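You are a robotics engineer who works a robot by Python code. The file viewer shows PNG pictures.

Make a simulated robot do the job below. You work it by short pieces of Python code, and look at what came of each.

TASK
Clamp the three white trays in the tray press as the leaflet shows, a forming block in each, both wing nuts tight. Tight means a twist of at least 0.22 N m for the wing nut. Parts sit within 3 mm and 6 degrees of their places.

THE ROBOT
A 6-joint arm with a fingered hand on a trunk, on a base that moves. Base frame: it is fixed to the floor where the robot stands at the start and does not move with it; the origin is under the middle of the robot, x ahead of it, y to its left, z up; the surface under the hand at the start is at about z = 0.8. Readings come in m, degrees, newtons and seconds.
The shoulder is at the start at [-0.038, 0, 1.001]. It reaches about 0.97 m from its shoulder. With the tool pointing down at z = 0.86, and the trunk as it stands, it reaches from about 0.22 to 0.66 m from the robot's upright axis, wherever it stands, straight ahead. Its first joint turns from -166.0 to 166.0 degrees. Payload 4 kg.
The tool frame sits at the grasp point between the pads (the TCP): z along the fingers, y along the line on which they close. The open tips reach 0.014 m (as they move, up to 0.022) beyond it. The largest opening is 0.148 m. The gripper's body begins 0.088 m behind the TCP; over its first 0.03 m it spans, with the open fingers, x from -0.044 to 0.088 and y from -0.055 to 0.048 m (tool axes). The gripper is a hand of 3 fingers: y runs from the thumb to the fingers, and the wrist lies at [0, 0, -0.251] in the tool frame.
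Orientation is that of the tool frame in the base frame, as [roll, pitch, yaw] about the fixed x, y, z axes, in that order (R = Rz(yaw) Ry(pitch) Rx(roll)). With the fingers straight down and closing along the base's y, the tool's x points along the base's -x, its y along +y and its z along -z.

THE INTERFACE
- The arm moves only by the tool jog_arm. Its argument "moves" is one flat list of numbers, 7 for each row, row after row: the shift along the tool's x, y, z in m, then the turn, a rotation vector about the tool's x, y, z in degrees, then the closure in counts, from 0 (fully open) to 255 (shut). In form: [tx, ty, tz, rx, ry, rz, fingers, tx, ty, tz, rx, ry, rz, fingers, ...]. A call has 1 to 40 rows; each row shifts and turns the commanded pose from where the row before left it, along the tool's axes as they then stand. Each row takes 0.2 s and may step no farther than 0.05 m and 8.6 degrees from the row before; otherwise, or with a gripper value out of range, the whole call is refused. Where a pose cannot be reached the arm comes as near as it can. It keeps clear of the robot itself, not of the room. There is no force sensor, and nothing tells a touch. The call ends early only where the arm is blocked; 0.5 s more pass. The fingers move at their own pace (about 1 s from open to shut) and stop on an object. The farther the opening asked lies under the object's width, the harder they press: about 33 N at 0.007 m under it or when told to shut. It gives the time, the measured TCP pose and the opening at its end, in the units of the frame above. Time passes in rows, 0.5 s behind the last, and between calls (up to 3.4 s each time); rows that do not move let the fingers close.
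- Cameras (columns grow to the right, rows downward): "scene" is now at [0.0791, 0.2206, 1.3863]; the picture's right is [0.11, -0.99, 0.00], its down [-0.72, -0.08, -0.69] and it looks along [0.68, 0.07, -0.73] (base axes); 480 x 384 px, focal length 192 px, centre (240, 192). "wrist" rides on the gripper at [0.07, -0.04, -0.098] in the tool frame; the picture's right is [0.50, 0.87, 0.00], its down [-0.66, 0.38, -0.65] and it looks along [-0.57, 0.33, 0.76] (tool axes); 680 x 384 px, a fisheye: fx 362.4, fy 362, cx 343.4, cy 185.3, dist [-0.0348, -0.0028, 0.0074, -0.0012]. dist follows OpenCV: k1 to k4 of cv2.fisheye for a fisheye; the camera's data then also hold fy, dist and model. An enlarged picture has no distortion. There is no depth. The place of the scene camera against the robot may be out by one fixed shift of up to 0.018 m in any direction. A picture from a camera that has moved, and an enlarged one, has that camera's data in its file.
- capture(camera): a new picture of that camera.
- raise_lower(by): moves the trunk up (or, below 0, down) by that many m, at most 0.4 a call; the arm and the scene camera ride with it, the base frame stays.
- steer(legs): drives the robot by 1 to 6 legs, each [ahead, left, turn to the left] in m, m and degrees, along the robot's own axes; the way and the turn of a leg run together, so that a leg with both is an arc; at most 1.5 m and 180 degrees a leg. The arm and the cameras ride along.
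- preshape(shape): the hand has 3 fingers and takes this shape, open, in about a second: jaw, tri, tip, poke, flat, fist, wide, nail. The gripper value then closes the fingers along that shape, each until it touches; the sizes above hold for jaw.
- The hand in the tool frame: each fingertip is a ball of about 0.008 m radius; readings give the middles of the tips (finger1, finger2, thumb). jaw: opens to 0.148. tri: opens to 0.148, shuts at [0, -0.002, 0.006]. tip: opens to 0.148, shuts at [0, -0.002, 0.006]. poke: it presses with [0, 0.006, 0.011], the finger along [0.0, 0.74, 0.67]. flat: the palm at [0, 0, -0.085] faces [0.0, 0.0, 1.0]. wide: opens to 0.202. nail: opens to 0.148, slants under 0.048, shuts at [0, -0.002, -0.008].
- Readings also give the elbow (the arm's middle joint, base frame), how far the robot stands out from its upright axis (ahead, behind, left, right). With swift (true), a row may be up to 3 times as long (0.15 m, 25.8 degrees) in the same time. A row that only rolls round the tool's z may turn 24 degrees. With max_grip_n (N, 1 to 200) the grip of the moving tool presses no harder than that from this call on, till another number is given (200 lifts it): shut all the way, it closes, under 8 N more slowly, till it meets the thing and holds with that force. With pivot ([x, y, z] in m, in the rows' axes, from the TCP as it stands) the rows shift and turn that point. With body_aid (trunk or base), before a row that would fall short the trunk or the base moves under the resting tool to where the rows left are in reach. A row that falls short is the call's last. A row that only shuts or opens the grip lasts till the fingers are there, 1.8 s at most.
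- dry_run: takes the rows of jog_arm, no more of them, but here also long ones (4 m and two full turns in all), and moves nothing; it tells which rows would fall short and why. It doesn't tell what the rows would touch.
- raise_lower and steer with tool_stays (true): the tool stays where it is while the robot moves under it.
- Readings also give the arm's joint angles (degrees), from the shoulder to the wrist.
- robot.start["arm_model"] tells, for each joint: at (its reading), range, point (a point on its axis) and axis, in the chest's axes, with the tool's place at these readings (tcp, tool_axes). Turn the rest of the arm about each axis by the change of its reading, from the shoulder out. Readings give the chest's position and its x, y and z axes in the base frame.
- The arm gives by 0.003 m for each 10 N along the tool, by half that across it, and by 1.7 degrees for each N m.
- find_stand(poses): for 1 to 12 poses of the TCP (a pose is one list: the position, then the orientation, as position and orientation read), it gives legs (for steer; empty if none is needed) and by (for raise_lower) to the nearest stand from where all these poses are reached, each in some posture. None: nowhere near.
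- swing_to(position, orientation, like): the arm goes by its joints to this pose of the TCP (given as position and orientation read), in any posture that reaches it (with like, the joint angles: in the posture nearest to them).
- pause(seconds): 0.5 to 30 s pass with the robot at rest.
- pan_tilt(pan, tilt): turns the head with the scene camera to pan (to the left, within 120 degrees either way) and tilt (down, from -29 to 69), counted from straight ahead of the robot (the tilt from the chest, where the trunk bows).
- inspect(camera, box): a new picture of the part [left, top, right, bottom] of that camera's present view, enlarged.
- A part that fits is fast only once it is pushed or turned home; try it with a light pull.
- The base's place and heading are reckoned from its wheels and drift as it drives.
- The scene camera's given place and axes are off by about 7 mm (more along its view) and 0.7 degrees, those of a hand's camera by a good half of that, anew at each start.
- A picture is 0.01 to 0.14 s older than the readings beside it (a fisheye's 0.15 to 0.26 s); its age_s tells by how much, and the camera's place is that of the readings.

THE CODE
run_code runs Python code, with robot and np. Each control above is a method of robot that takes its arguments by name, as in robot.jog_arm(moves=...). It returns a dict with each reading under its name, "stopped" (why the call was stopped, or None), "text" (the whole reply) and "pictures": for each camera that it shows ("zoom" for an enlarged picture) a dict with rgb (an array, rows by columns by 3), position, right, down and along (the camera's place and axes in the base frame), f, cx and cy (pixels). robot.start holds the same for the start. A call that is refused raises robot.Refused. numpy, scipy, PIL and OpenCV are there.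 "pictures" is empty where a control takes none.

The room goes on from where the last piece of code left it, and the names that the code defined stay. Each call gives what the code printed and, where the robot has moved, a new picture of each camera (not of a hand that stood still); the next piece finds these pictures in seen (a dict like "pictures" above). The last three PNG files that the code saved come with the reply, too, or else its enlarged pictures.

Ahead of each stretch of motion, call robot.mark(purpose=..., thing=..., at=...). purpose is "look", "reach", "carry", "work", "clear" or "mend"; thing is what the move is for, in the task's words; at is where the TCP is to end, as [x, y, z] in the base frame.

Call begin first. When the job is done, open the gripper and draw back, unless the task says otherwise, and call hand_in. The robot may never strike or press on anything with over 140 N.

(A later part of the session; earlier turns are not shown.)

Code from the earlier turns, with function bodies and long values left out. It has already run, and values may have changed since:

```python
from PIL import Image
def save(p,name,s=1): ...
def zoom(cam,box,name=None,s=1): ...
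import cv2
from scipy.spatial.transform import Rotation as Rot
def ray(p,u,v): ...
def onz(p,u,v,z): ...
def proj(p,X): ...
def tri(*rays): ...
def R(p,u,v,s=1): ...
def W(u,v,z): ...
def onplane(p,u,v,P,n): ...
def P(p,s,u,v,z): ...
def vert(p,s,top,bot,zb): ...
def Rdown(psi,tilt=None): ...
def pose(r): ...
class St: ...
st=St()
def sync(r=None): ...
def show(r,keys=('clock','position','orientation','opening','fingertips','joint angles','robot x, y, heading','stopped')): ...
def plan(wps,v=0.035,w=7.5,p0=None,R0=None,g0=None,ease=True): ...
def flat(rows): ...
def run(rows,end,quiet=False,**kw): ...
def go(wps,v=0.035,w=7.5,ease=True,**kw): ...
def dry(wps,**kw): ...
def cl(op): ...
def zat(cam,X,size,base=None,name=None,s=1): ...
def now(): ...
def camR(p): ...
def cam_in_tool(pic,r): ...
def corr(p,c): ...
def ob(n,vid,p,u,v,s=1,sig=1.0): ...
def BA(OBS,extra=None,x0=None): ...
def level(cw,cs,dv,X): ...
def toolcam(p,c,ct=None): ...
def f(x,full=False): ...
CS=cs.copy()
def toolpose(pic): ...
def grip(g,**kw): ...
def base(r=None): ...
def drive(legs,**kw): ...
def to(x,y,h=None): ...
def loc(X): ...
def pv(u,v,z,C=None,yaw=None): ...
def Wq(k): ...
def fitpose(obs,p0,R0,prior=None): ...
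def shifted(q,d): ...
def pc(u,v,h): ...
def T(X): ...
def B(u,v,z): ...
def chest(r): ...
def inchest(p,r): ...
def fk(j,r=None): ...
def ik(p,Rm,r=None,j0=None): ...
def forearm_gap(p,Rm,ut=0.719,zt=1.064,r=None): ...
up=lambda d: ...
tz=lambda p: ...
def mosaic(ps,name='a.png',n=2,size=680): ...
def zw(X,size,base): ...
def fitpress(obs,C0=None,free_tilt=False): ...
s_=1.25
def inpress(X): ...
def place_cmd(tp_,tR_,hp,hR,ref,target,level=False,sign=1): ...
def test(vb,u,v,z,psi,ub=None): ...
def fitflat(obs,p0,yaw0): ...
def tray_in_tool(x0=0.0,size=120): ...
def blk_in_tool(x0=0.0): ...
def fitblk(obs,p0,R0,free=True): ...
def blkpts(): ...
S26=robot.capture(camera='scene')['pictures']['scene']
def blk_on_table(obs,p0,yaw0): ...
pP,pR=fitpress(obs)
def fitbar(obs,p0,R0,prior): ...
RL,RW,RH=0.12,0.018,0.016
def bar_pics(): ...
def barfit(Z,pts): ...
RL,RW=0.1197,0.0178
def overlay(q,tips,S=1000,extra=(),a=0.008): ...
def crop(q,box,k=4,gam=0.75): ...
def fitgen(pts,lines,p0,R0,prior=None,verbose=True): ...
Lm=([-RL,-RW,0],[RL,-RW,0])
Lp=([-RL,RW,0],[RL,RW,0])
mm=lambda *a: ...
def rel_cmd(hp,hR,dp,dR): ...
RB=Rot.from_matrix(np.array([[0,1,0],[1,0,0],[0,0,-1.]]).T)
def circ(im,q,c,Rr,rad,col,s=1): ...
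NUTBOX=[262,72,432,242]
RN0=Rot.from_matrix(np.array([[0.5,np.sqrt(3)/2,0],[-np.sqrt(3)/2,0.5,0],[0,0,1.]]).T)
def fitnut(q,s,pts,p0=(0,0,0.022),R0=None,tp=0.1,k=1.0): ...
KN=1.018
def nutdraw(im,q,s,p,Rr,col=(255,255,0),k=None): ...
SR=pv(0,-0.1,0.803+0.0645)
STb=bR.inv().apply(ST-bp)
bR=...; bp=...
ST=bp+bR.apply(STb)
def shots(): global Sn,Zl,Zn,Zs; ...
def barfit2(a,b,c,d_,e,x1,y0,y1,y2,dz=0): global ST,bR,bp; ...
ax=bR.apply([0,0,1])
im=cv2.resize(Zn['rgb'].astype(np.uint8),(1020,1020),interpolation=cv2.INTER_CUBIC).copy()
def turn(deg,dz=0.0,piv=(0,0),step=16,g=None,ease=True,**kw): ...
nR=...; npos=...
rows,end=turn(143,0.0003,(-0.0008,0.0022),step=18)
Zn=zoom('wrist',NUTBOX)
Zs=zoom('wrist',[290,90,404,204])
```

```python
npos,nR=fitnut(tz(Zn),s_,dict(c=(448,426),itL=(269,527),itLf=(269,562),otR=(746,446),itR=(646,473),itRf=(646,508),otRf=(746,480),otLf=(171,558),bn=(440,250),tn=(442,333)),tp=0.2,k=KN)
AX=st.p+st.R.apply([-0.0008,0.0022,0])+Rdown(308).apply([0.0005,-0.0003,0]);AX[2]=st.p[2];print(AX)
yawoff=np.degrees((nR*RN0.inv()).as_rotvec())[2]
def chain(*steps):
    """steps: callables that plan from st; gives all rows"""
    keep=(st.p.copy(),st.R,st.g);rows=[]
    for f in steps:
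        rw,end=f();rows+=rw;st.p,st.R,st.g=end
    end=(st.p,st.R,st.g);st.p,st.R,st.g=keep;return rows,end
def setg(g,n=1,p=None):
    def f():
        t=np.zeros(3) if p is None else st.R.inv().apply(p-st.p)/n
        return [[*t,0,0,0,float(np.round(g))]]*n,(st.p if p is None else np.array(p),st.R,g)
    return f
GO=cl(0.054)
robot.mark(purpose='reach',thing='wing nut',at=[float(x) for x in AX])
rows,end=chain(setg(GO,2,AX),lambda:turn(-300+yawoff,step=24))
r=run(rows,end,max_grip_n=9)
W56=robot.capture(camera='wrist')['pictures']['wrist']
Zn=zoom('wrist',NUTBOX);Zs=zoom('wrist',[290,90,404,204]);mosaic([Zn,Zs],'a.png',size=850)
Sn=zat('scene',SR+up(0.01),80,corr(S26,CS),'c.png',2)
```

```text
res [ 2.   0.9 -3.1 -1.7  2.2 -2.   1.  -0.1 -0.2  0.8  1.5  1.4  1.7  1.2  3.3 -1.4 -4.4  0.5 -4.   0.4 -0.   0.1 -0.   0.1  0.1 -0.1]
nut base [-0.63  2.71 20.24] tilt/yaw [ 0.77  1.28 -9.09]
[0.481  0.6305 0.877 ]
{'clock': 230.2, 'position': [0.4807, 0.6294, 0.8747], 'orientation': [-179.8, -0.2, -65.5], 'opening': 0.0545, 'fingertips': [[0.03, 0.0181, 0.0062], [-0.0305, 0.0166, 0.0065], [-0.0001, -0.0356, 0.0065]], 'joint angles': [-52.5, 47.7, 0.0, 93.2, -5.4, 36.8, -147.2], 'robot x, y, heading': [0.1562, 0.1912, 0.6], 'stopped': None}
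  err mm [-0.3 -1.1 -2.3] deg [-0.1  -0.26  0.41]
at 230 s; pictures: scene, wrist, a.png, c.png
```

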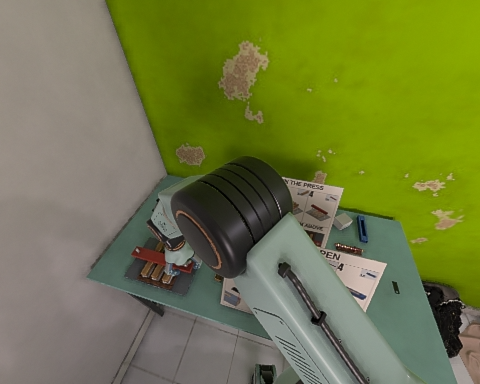

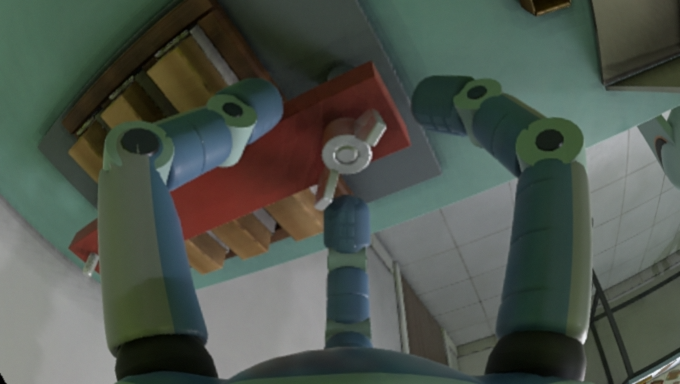

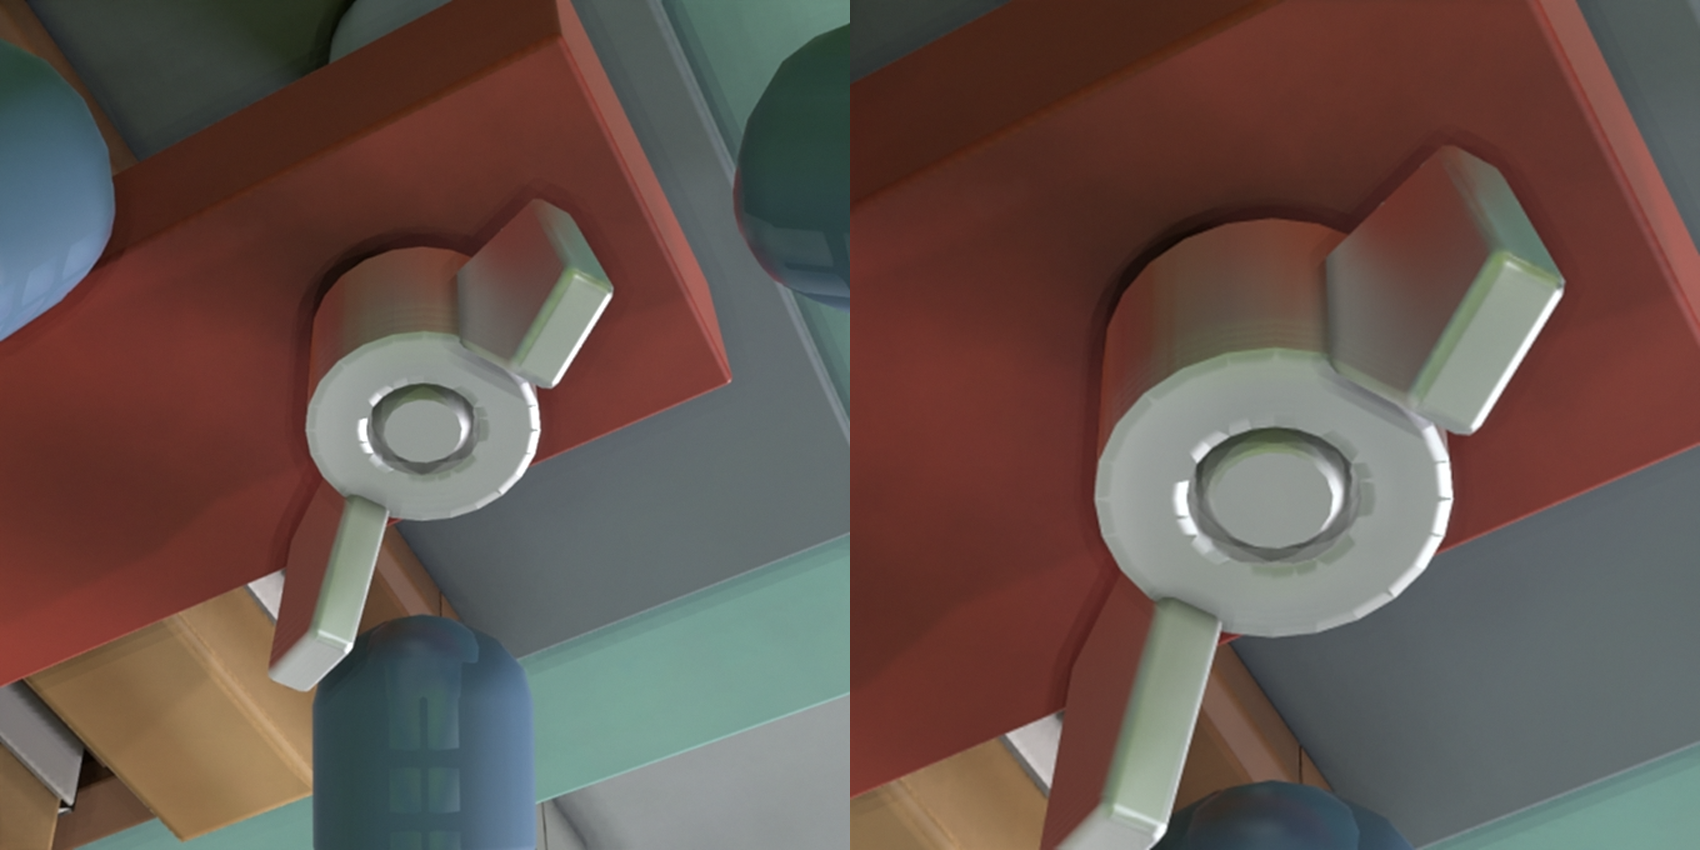

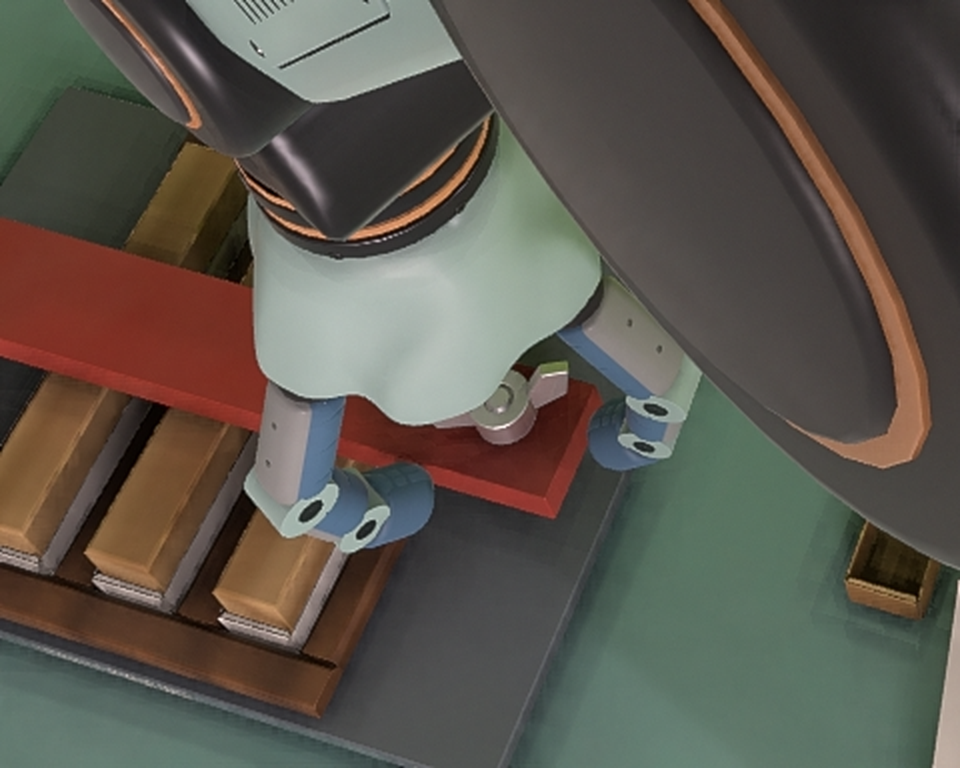

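```python
Zl=zoom('wrist',[30,200,144,314])
zn=tz(Zn)
npos,nR=fitnut(zn,s_,dict(c=(423,426),otR=(575,268),otRf=(613,291),itR=(512,367),itRf=(553,388),itL=(315,633),itLf=(351,647),otL=(268,677),otLf=(307,692)),R0=Rot.from_euler('z',-60,degrees=True)*RN0,tp=0.01,k=KN)
tp_,tR_=pose(st.last)
p0=tR_.inv().apply(pv(0,0,0.849)-tp_);R0=tR_.inv()*pR*RB
Lpb=([-RL,RW,RH],[RL,RW,RH])
bp,bR=fitgen([(zn,s_,560,33,[-RL,RW,0],1.5),(zn,s_,731,381,[-RL,-RW,0],1),(zn,s_,708,282,[-RL,-RW,RH],1.5)],[(zn,s_,112,254,*Lp,1.5),(zn,s_,0,686,*Lm,1),(zn,s_,112,178,*Lpb,1.5),(zn,s_,470,0,*Lpb,1.5)],p0,R0,prior=[0.02,0.02,0.02,0.005,0.005,0.05])
ST=bp+bR.apply(STb);print('stud top',ST*1e3,'gap',(bp-npos)@bR.apply([0,0,1])*1e3)
im=cv2.resize(Zn['rgb'].astype(np.uint8),(1020,1020),interpolation=cv2.INTER_CUBIC).copy();nutdraw(im,zn,1.5,npos,nR)
circ(im,zn,ST,bR,0.00315,(0,255,255),1.5)
Image.fromarray(im).save('a.png')
Sn=zat('scene',SR,40,corr(S26,CS),'c.png',2)
```

```text
res [ 0.4  1.2 -1.5  0.1  1.3 -0.  -0.4 -0.3  0.6 -0.2 -1.2 -0.8  0.7  0.4  0.3 -0.2 -0.2 -0.1 -0.   0.  -0.1  0.7  0.1  0. ]
nut base [-0.96  0.3  18.6 ] tilt/yaw [  0.34   0.28 -59.47]
res [ 0.6  0.3  0.3 -0.5 -0.7  1.7  1.6 -0.6  0.5 -2.6  0.   0.  -0.1 -0.8  0.  -0.2]
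stud top [-1.3926  0.7917  8.3298] gap 5.438779840567946
at 230 s; pictures: a.png, c.png
```

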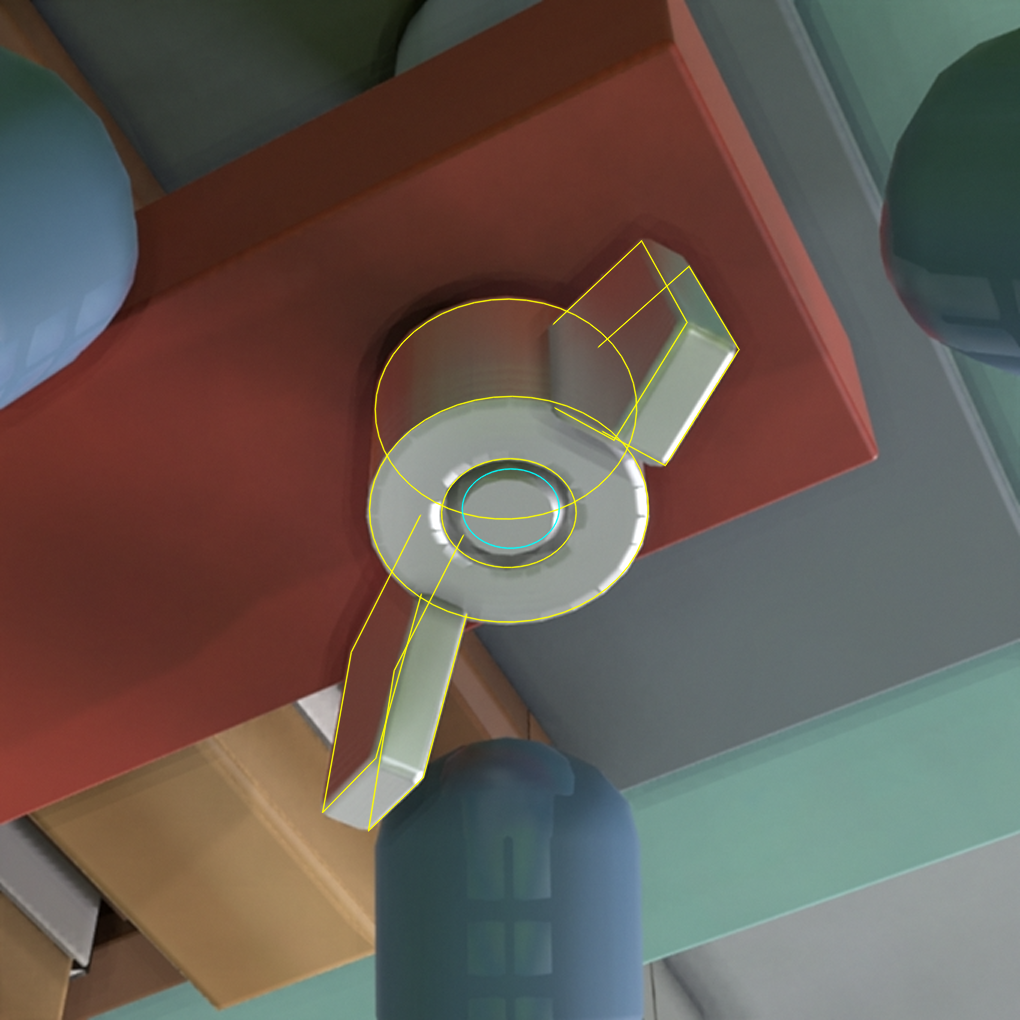

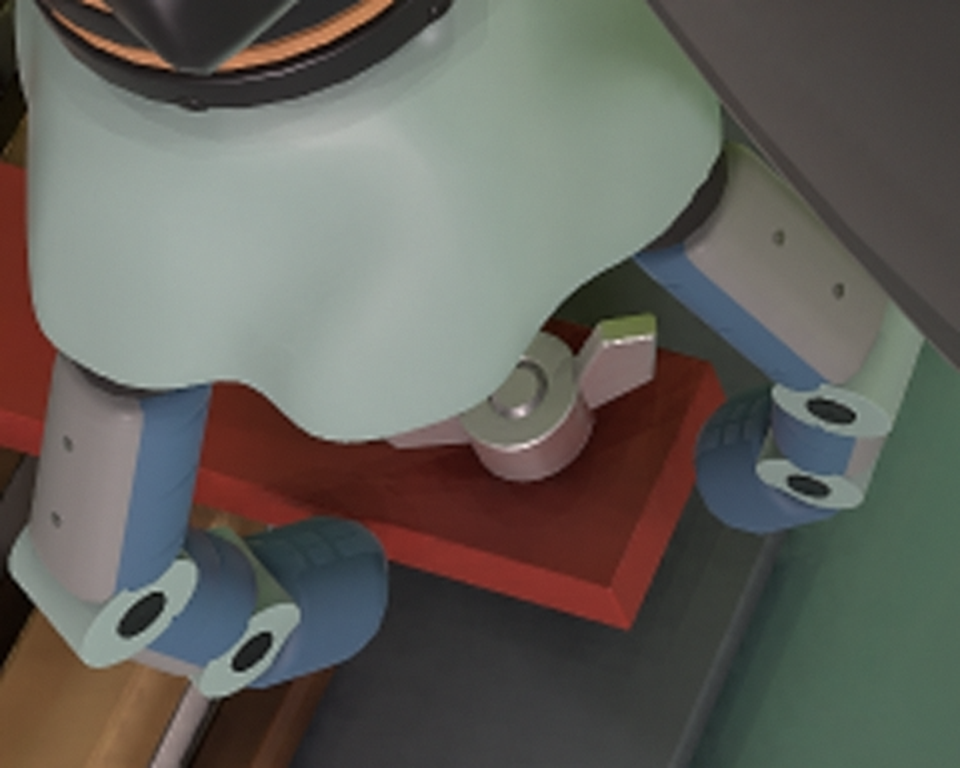

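```python
robot.mark(purpose='work',thing='wing nut',at=[float(x) for x in AX])
rows,end=chain(setg(255,1),lambda:turn(315,step=22))
r=run(rows,end,max_grip_n=9)
Zg=zoom('wrist',NUTBOX)
robot.mark(purpose='reach',thing='wing nut',at=[float(x) for x in AX])
rows,end=chain(setg(GO,1),lambda:turn(-308,step=24))
r=run(rows,end)
Zn=zoom('wrist',NUTBOX);Zs=zoom('wrist',[290,90,404,204]);mosaic([Zg,Zn],'a.png',size=850);mosaic([Zs],'b.png',n=1,size=1020)
```

```text
{'clock': 235.8, 'position': [0.4804, 0.6298, 0.8747], 'orientation': [-180.0, 0.2, -20.6], 'opening': 0.0166, 'fingertips': [[0.0126, 0.0077, 0.0016], [-0.0109, 0.0092, 0.0051], [0.0007, -0.0139, 0.0059]], 'joint angles': [-52.4, 47.6, 0.0, 93.1, -4.9, 37.0, 167.5], 'robot x, y, heading': [0.1562, 0.1912, 0.5], 'stopped': None}
  err mm [-0.6 -0.7 -2.3] deg [0.07 0.19 0.31] 
{'clock': 240.7, 'position': [0.4805, 0.6293, 0.875], 'orientation': [179.8, 0.0, -72.7], 'opening': 0.0542, 'fingertips': [[0.0298, 0.0178, 0.006], [-0.0311, 0.0182, 0.0059], [-0.0002, -0.0357, 0.006]], 'joint angles': [-52.4, 47.7, 0.0, 93.0, -4.9, 37.2, -140.5], 'robot x, y, heading': [0.1562, 0.1912, 0.5], 'stopped': None}
  err mm [-0.5 -1.2 -2. ] deg [-0.06  0.19  0.21]
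at 241 s; pictures: scene, wrist, a.png, b.png
```

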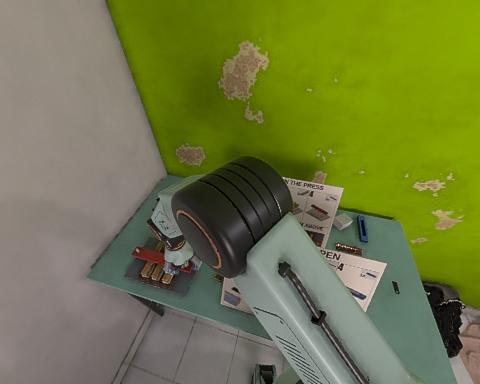

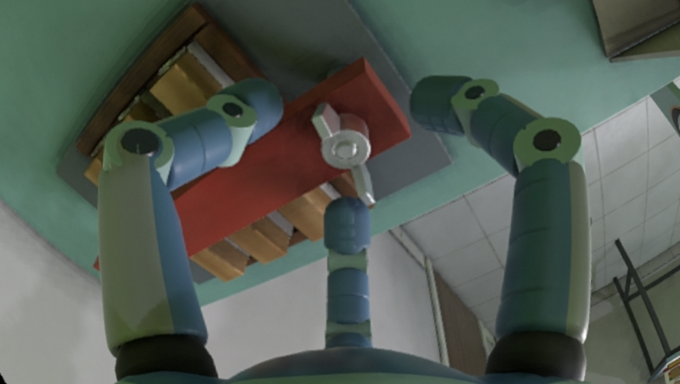

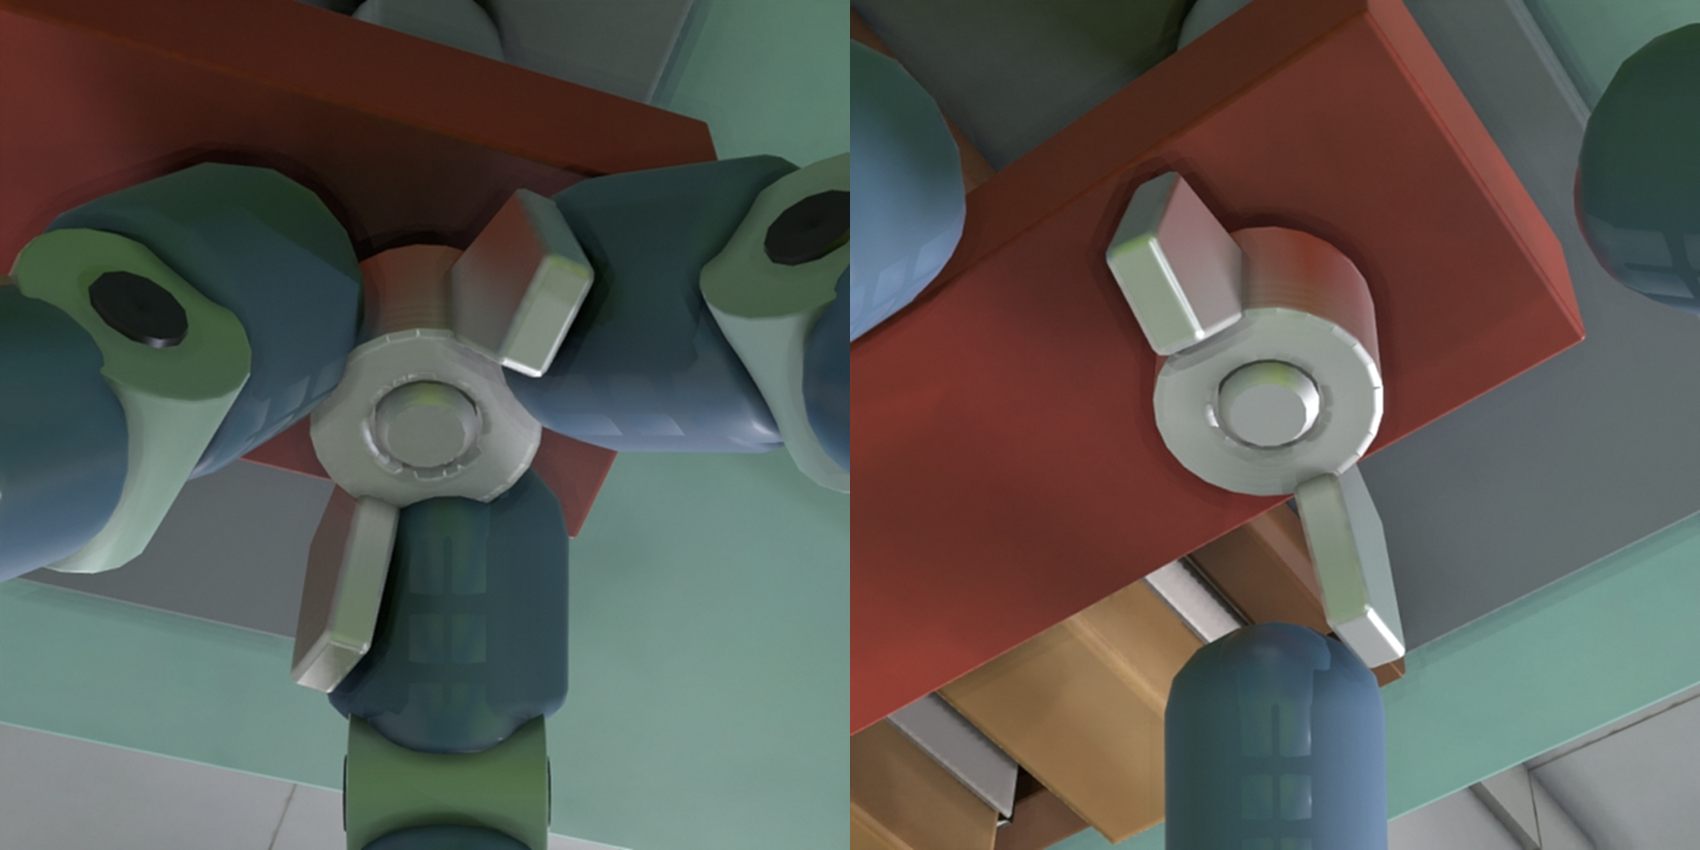

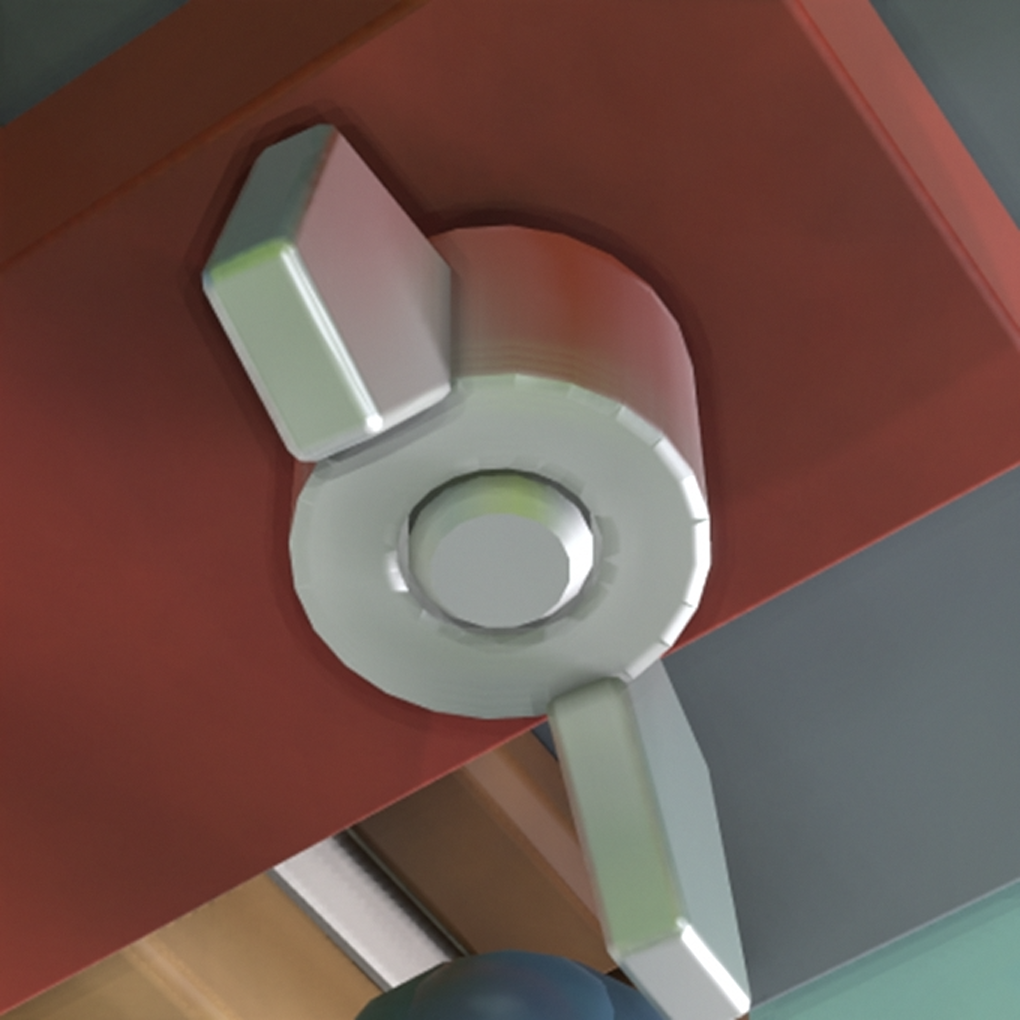

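```python
def stroke(fw,bk,look=True,force=9,step=22):
    global Zg,Zn,Zs
    robot.mark(purpose='work',thing='wing nut',at=[float(x) for x in st.p])
    rows,end=chain(lambda:turn(1,step=0.5,g=255,ease=False),lambda:turn(fw-1,step=step))
    r=run(rows,end,max_grip_n=force)
    Zg=zoom('wrist',NUTBOX)
    robot.mark(purpose='reach',thing='wing nut',at=[float(x) for x in st.p])
    rows,end=chain(lambda:turn(-1,step=0.5,g=GO,ease=False),lambda:turn(-bk+1,step=24))
    r=run(rows,end)
    Zn=zoom('wrist',NUTBOX);Zs=zoom('wrist',[290,90,404,204]);mosaic([Zg,Zn],'a.png',size=850);mosaic([Zs],'b.png',n=1,size=1020)
stroke(305,302)
```

```text
{'clock': 244.6, 'position': [0.4807, 0.6293, 0.8744], 'orientation': [179.6, 0.2, -17.9], 'opening': 0.0208, 'fingertips': [[0.0139, 0.0028, 0.0036], [-0.0118, 0.0073, 0.0064], [0.0003, -0.0162, 0.003]], 'joint angles': [-52.4, 47.9, 0.0, 92.7, -5.0, 37.4, 164.7], 'robot x, y, heading': [0.1562, 0.1913, 0.6], 'stopped': None}
  err mm [-0.3 -1.2 -2.6] deg [-0.32  0.31  0.01] 
{'clock': 248.2, 'position': [0.4801, 0.6297, 0.8768], 'orientation': [-180.0, 0.1, -75.7], 'opening': 0.0537, 'fingertips': [[0.0305, 0.0183, 0.0059], [-0.0298, 0.0167, 0.0062], [0.0006, -0.035, 0.0062]], 'joint angles': [-52.4, 47.6, 0.0, 93.2, -5.0, 36.9, -137.4], 'robot x, y, heading': [0.1562, 0.1912, 0.5], 'stopped': None}
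  err mm [-0.9 -0.8 -0.2] deg [0.1  0.02 0.21]
at 248 s; pictures: scene, wrist, a.png, b.png
```

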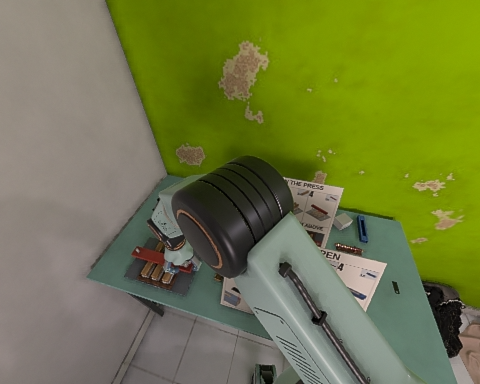

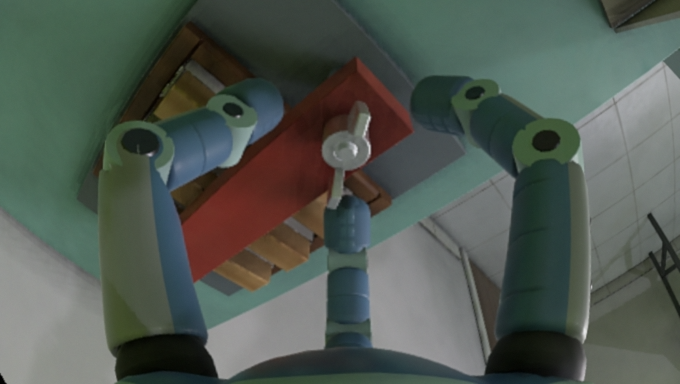

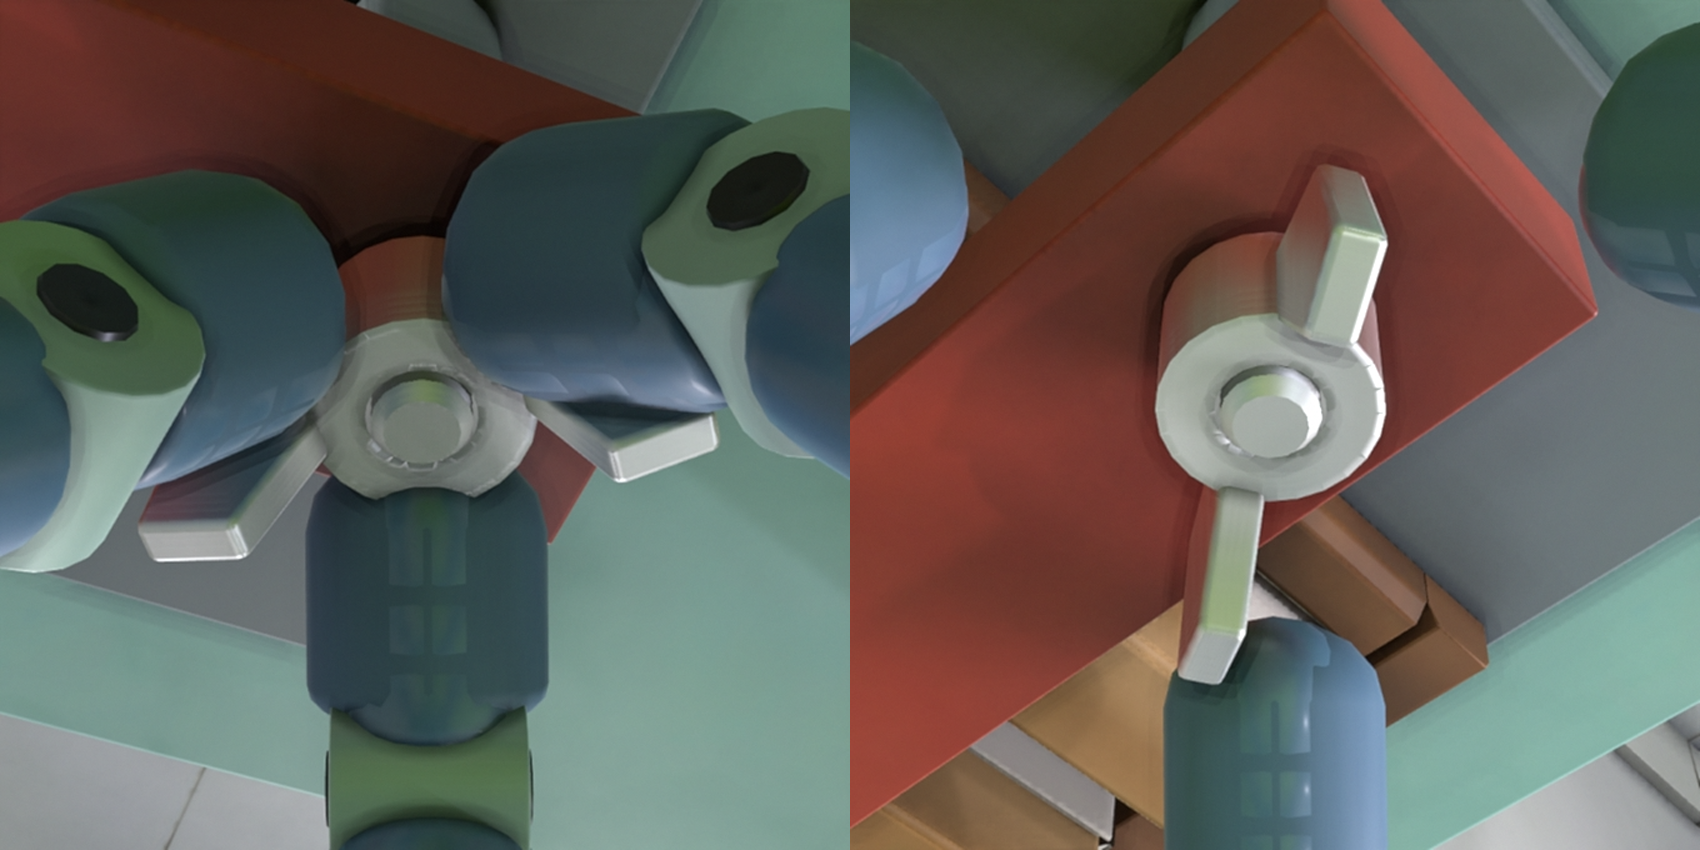

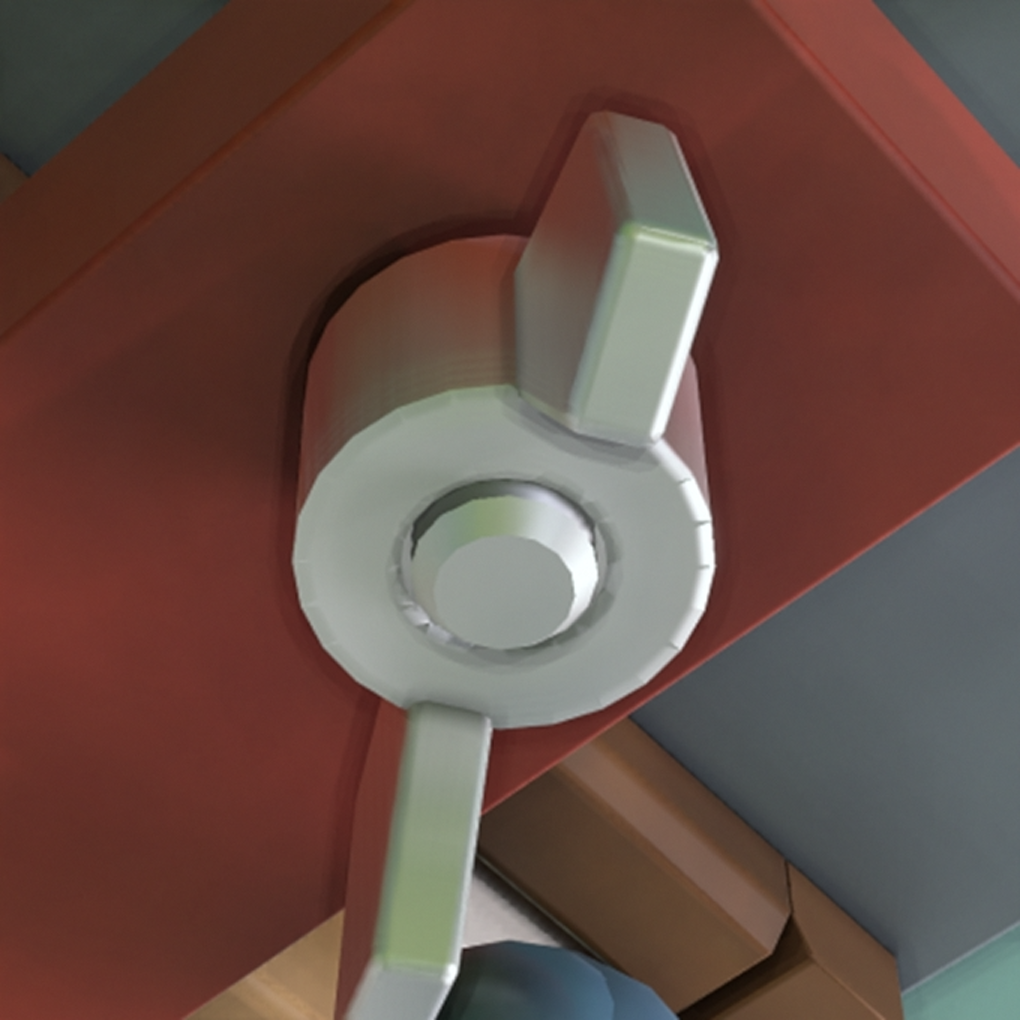

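```python
def wingaz(q,s,a,b,z):
    """tool azimuth of the line through two wing-top middles"""
    A=P(q,s,*a,z);Bb=P(q,s,*b,z);return np.degrees(np.arctan2(*(A-Bb)[1::-1]))%180
print(wingaz(tz(Zn),s_,(1348-850,285),(1212-850,656),0.0005))
def stroke(pre,fw,bk,force=9,step=22):
    global Zg,Zn,Zs
    robot.mark(purpose='work',thing='wing nut',at=[float(x) for x in st.p])
    steps=([lambda:turn(pre,step=14,ease=False)] if pre else [])+[setg(255,1),lambda:turn(fw,step=step)]
    rows,end=chain(*steps)
    r=run(rows,end,max_grip_n=force)
    Zg=zoom('wrist',NUTBOX)
    if bk:
        robot.mark(purpose='reach',thing='wing nut',at=[float(x) for x in st.p])
        rows,end=chain(lambda:turn(-1,step=0.5,g=GO,ease=False),lambda:turn(-bk+1,step=24))
        r=run(rows,end)
    Zn=zoom('wrist',NUTBOX);Zs=zoom('wrist',[290,90,404,204]);mosaic([Zg,Zn],'a.png',size=850);mosaic([Zs],'b.png',n=1,size=1020)
stroke(-14,315,306)
```

```text
165.95776773389613
{'clock': 253.6, 'position': [0.4817, 0.629, 0.8761], 'orientation': [-179.9, 0.0, -16.8], 'opening': 0.0115, 'fingertips': [[0.01, 0.0066, 0.0074], [-0.0108, 0.0088, 0.0066], [0.0005, -0.0152, 0.0054]], 'joint angles': [-52.3, 47.6, 0.0, 93.3, -5.0, 36.7, 163.6], 'robot x, y, heading': [0.1562, 0.1912, 0.5], 'stopped': None}
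  err mm [ 0.7 -1.5 -0.9] deg [ 0.1  -0.03  0.11] 
{'clock': 257.2, 'position': [0.4807, 0.6304, 0.8755], 'orientation': [-180.0, 0.0, -70.6], 'opening': 0.0552, 'fingertips': [[0.0309, 0.0174, 0.0062], [-0.0304, 0.0181, 0.006], [0.0001, -0.0347, 0.006]], 'joint angles': [-52.5, 47.7, 0.0, 93.0, -5.1, 37.0, -142.5], 'robot x, y, heading': [0.1562, 0.1912, 0.5], 'stopped': None}
  err mm [-0.3 -0.1 -1.5] deg [ 0.   -0.    0.31]
at 257 s; pictures: scene, wrist, a.png, b.png
```

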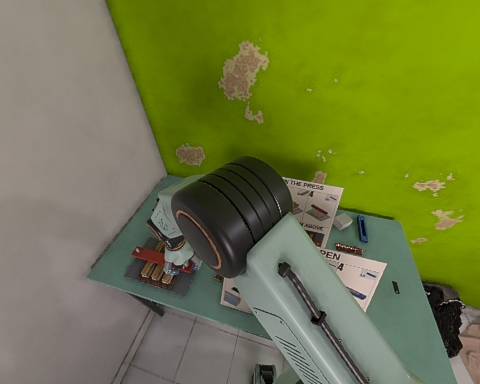

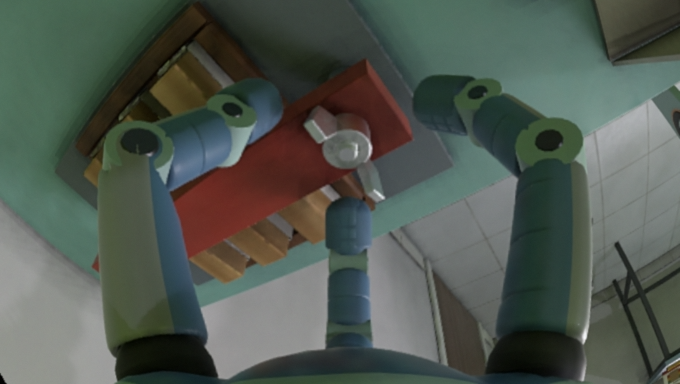

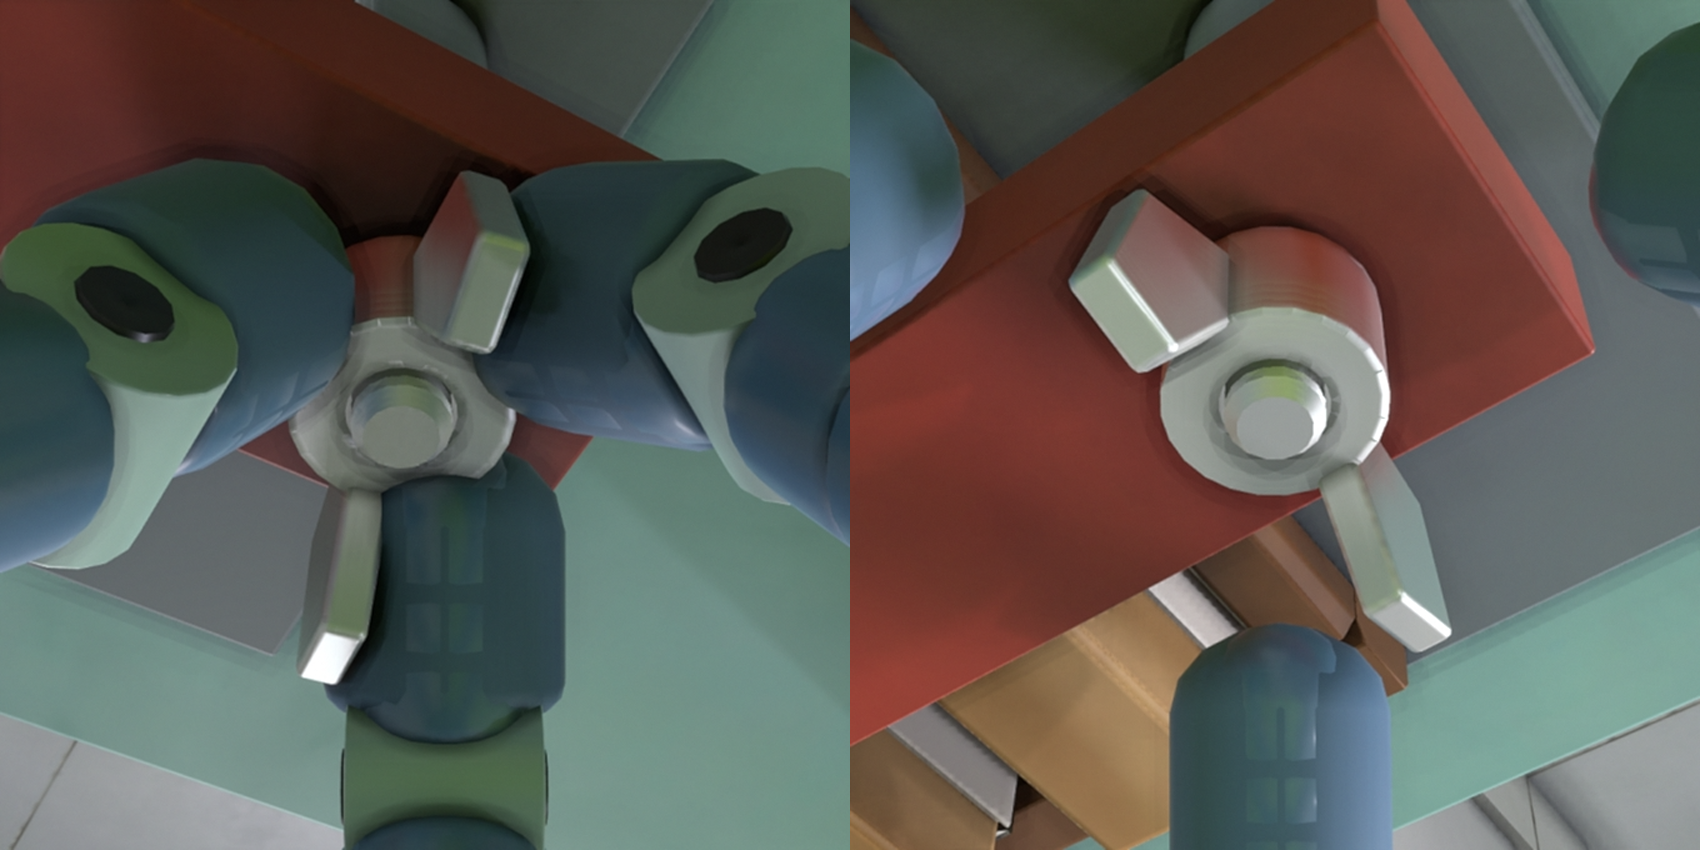

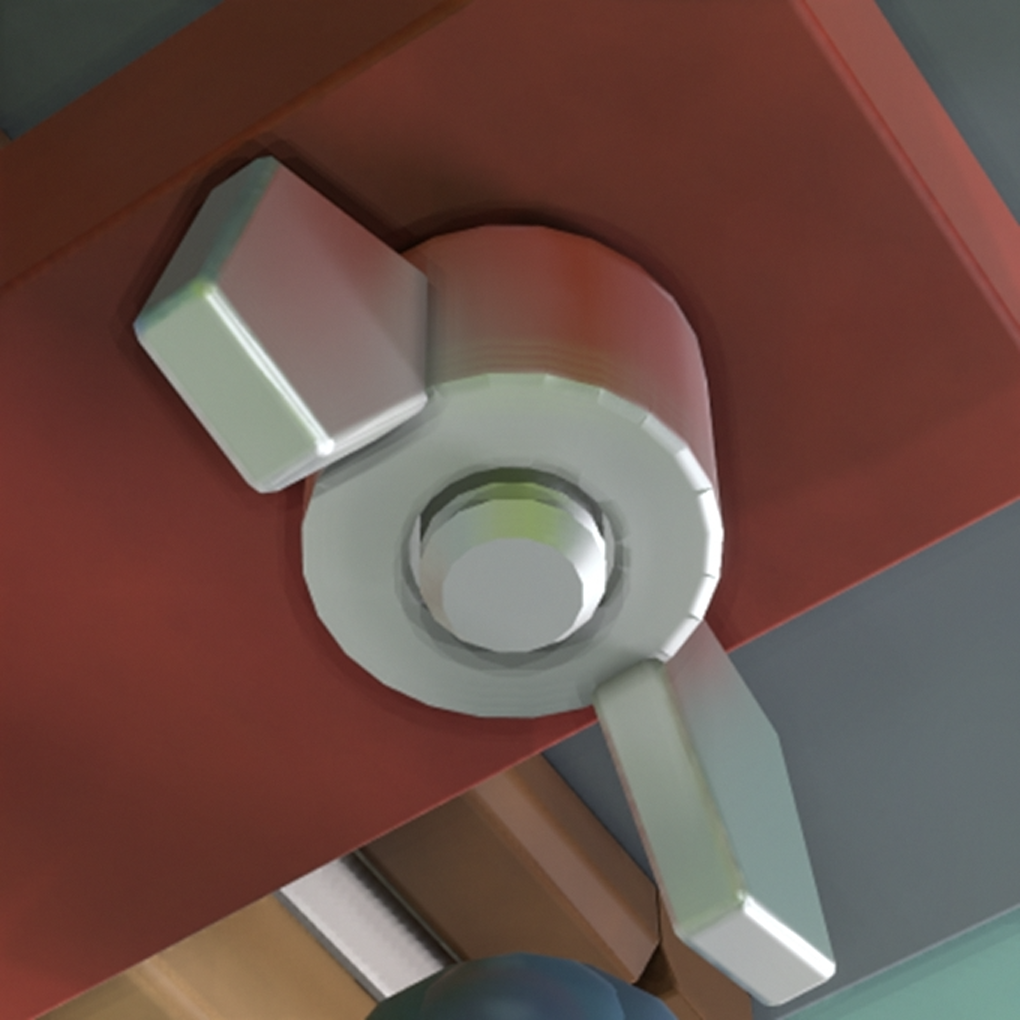

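```python
az=wingaz(tz(Zn),s_,(1124-850,314),(1407-850,623),0.0015);print(az)
GH=cl(0.016)
robot.mark(purpose='work',thing='wing nut',at=[float(x) for x in st.p])
rows,end=chain(lambda:turn(az-120,step=14,ease=False),setg(GH,1),lambda:turn(200,step=20))
r=run(rows,end,max_grip_n=12)
def look():
    global Zn,Sn
    Zn=zoom('wrist',NUTBOX);mosaic([Zn],'a.png',n=1,size=1020)
    Sn=zat('scene',SRc,40,corr(S26,CS),'b.png',2)
    ft=np.array(st.last['fingertips'])*1e3
    print('tips r',np.hypot(ft[:,0],ft[:,1]).round(1),'lateral',[round(float(f@[-np.sin(a),np.cos(a),0]),1) for f,a in zip(ft,np.radians([30,150,270]))],'j7',st.last['joint angles'][6])
SRc=SR;look()
```

```text
114.01634105292051
{'clock': 261.1, 'position': [0.4806, 0.6295, 0.8737], 'orientation': [-179.7, 0.3, 95.1], 'opening': 0.0209, 'fingertips': [[0.0124, 0.0077, 0.0031], [-0.0118, 0.0052, 0.0036], [0.0001, -0.0138, 0.0038]], 'joint angles': [-52.4, 48.0, 0.0, 92.7, -5.0, 37.5, 51.8], 'robot x, y, heading': [0.1562, 0.1912, 0.5], 'stopped': None}
  err mm [-0.4 -1.  -3.3] deg [-0.33  0.27  0.02] 
tips r [14.6 12.9 13.8] lateral [0.5, 1.4, 0.1] j7 51.8
at 261 s; pictures: scene, wrist, a.png, b.png
```

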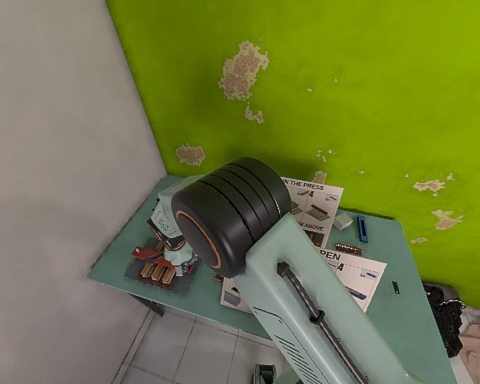

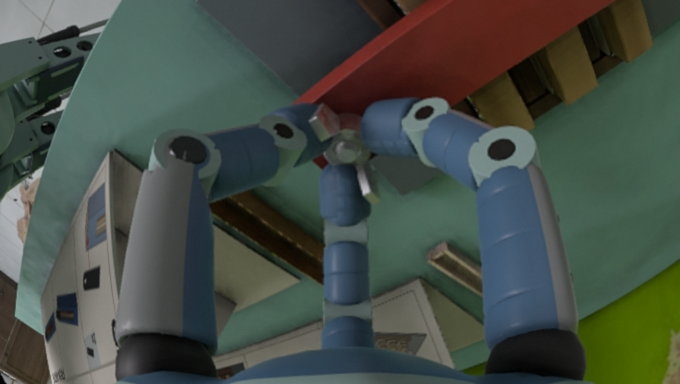

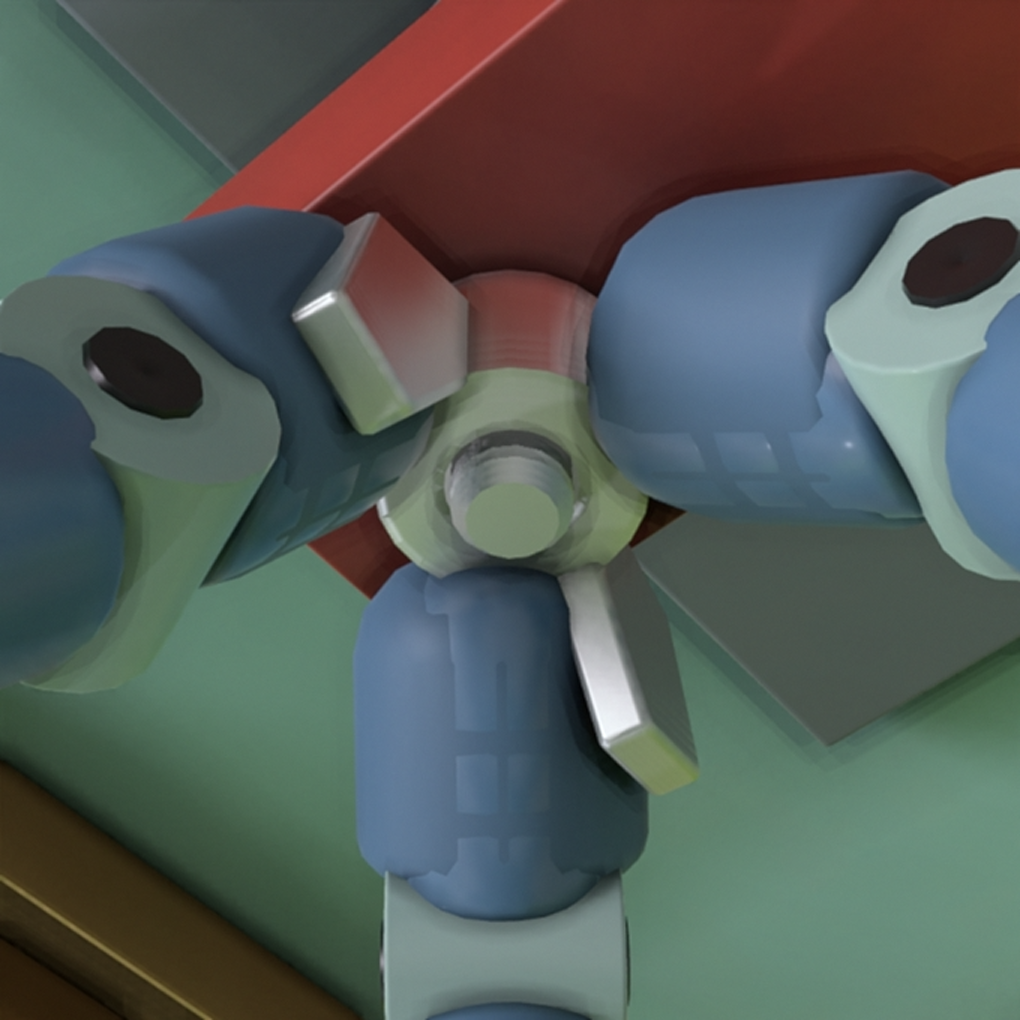

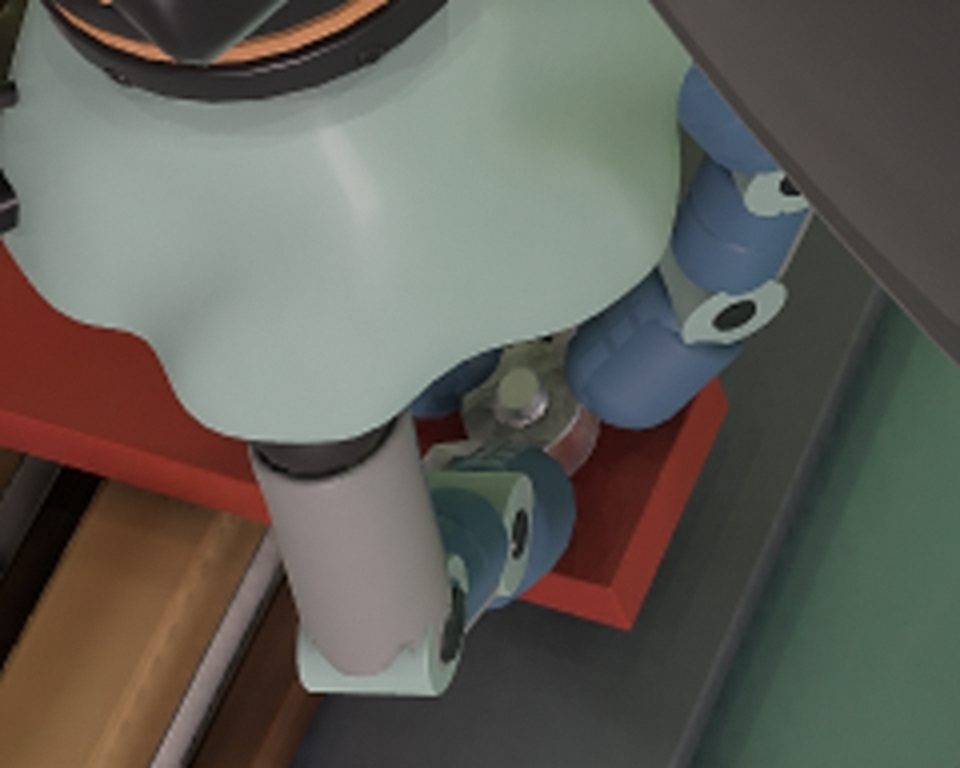

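```python
print(wingaz(tz(Zn),1.5,(352,361),(653,760),0.003))
rows,end=turn(45,step=12,ease=False)
r=run(rows,end);look()
```

```text
119.02392790971435
{'clock': 262.3, 'position': [0.4801, 0.6293, 0.874], 'orientation': [-179.9, 0.2, 50.0], 'opening': 0.02, 'fingertips': [[0.0124, 0.0077, 0.0031], [-0.012, 0.0071, 0.0043], [-0.0001, -0.015, 0.0049]], 'joint angles': [-52.3, 47.8, 0.0, 93.0, -4.8, 37.1, 96.7], 'robot x, y, heading': [0.1562, 0.1913, 0.6], 'stopped': None}
  err mm [-0.9 -1.2 -3. ] deg [-0.09  0.21 -0.08] 
tips r [14.6 13.9 15. ] lateral [0.5, -0.1, -0.1] j7 96.7
at 262 s; pictures: scene, wrist, a.png, b.png
```

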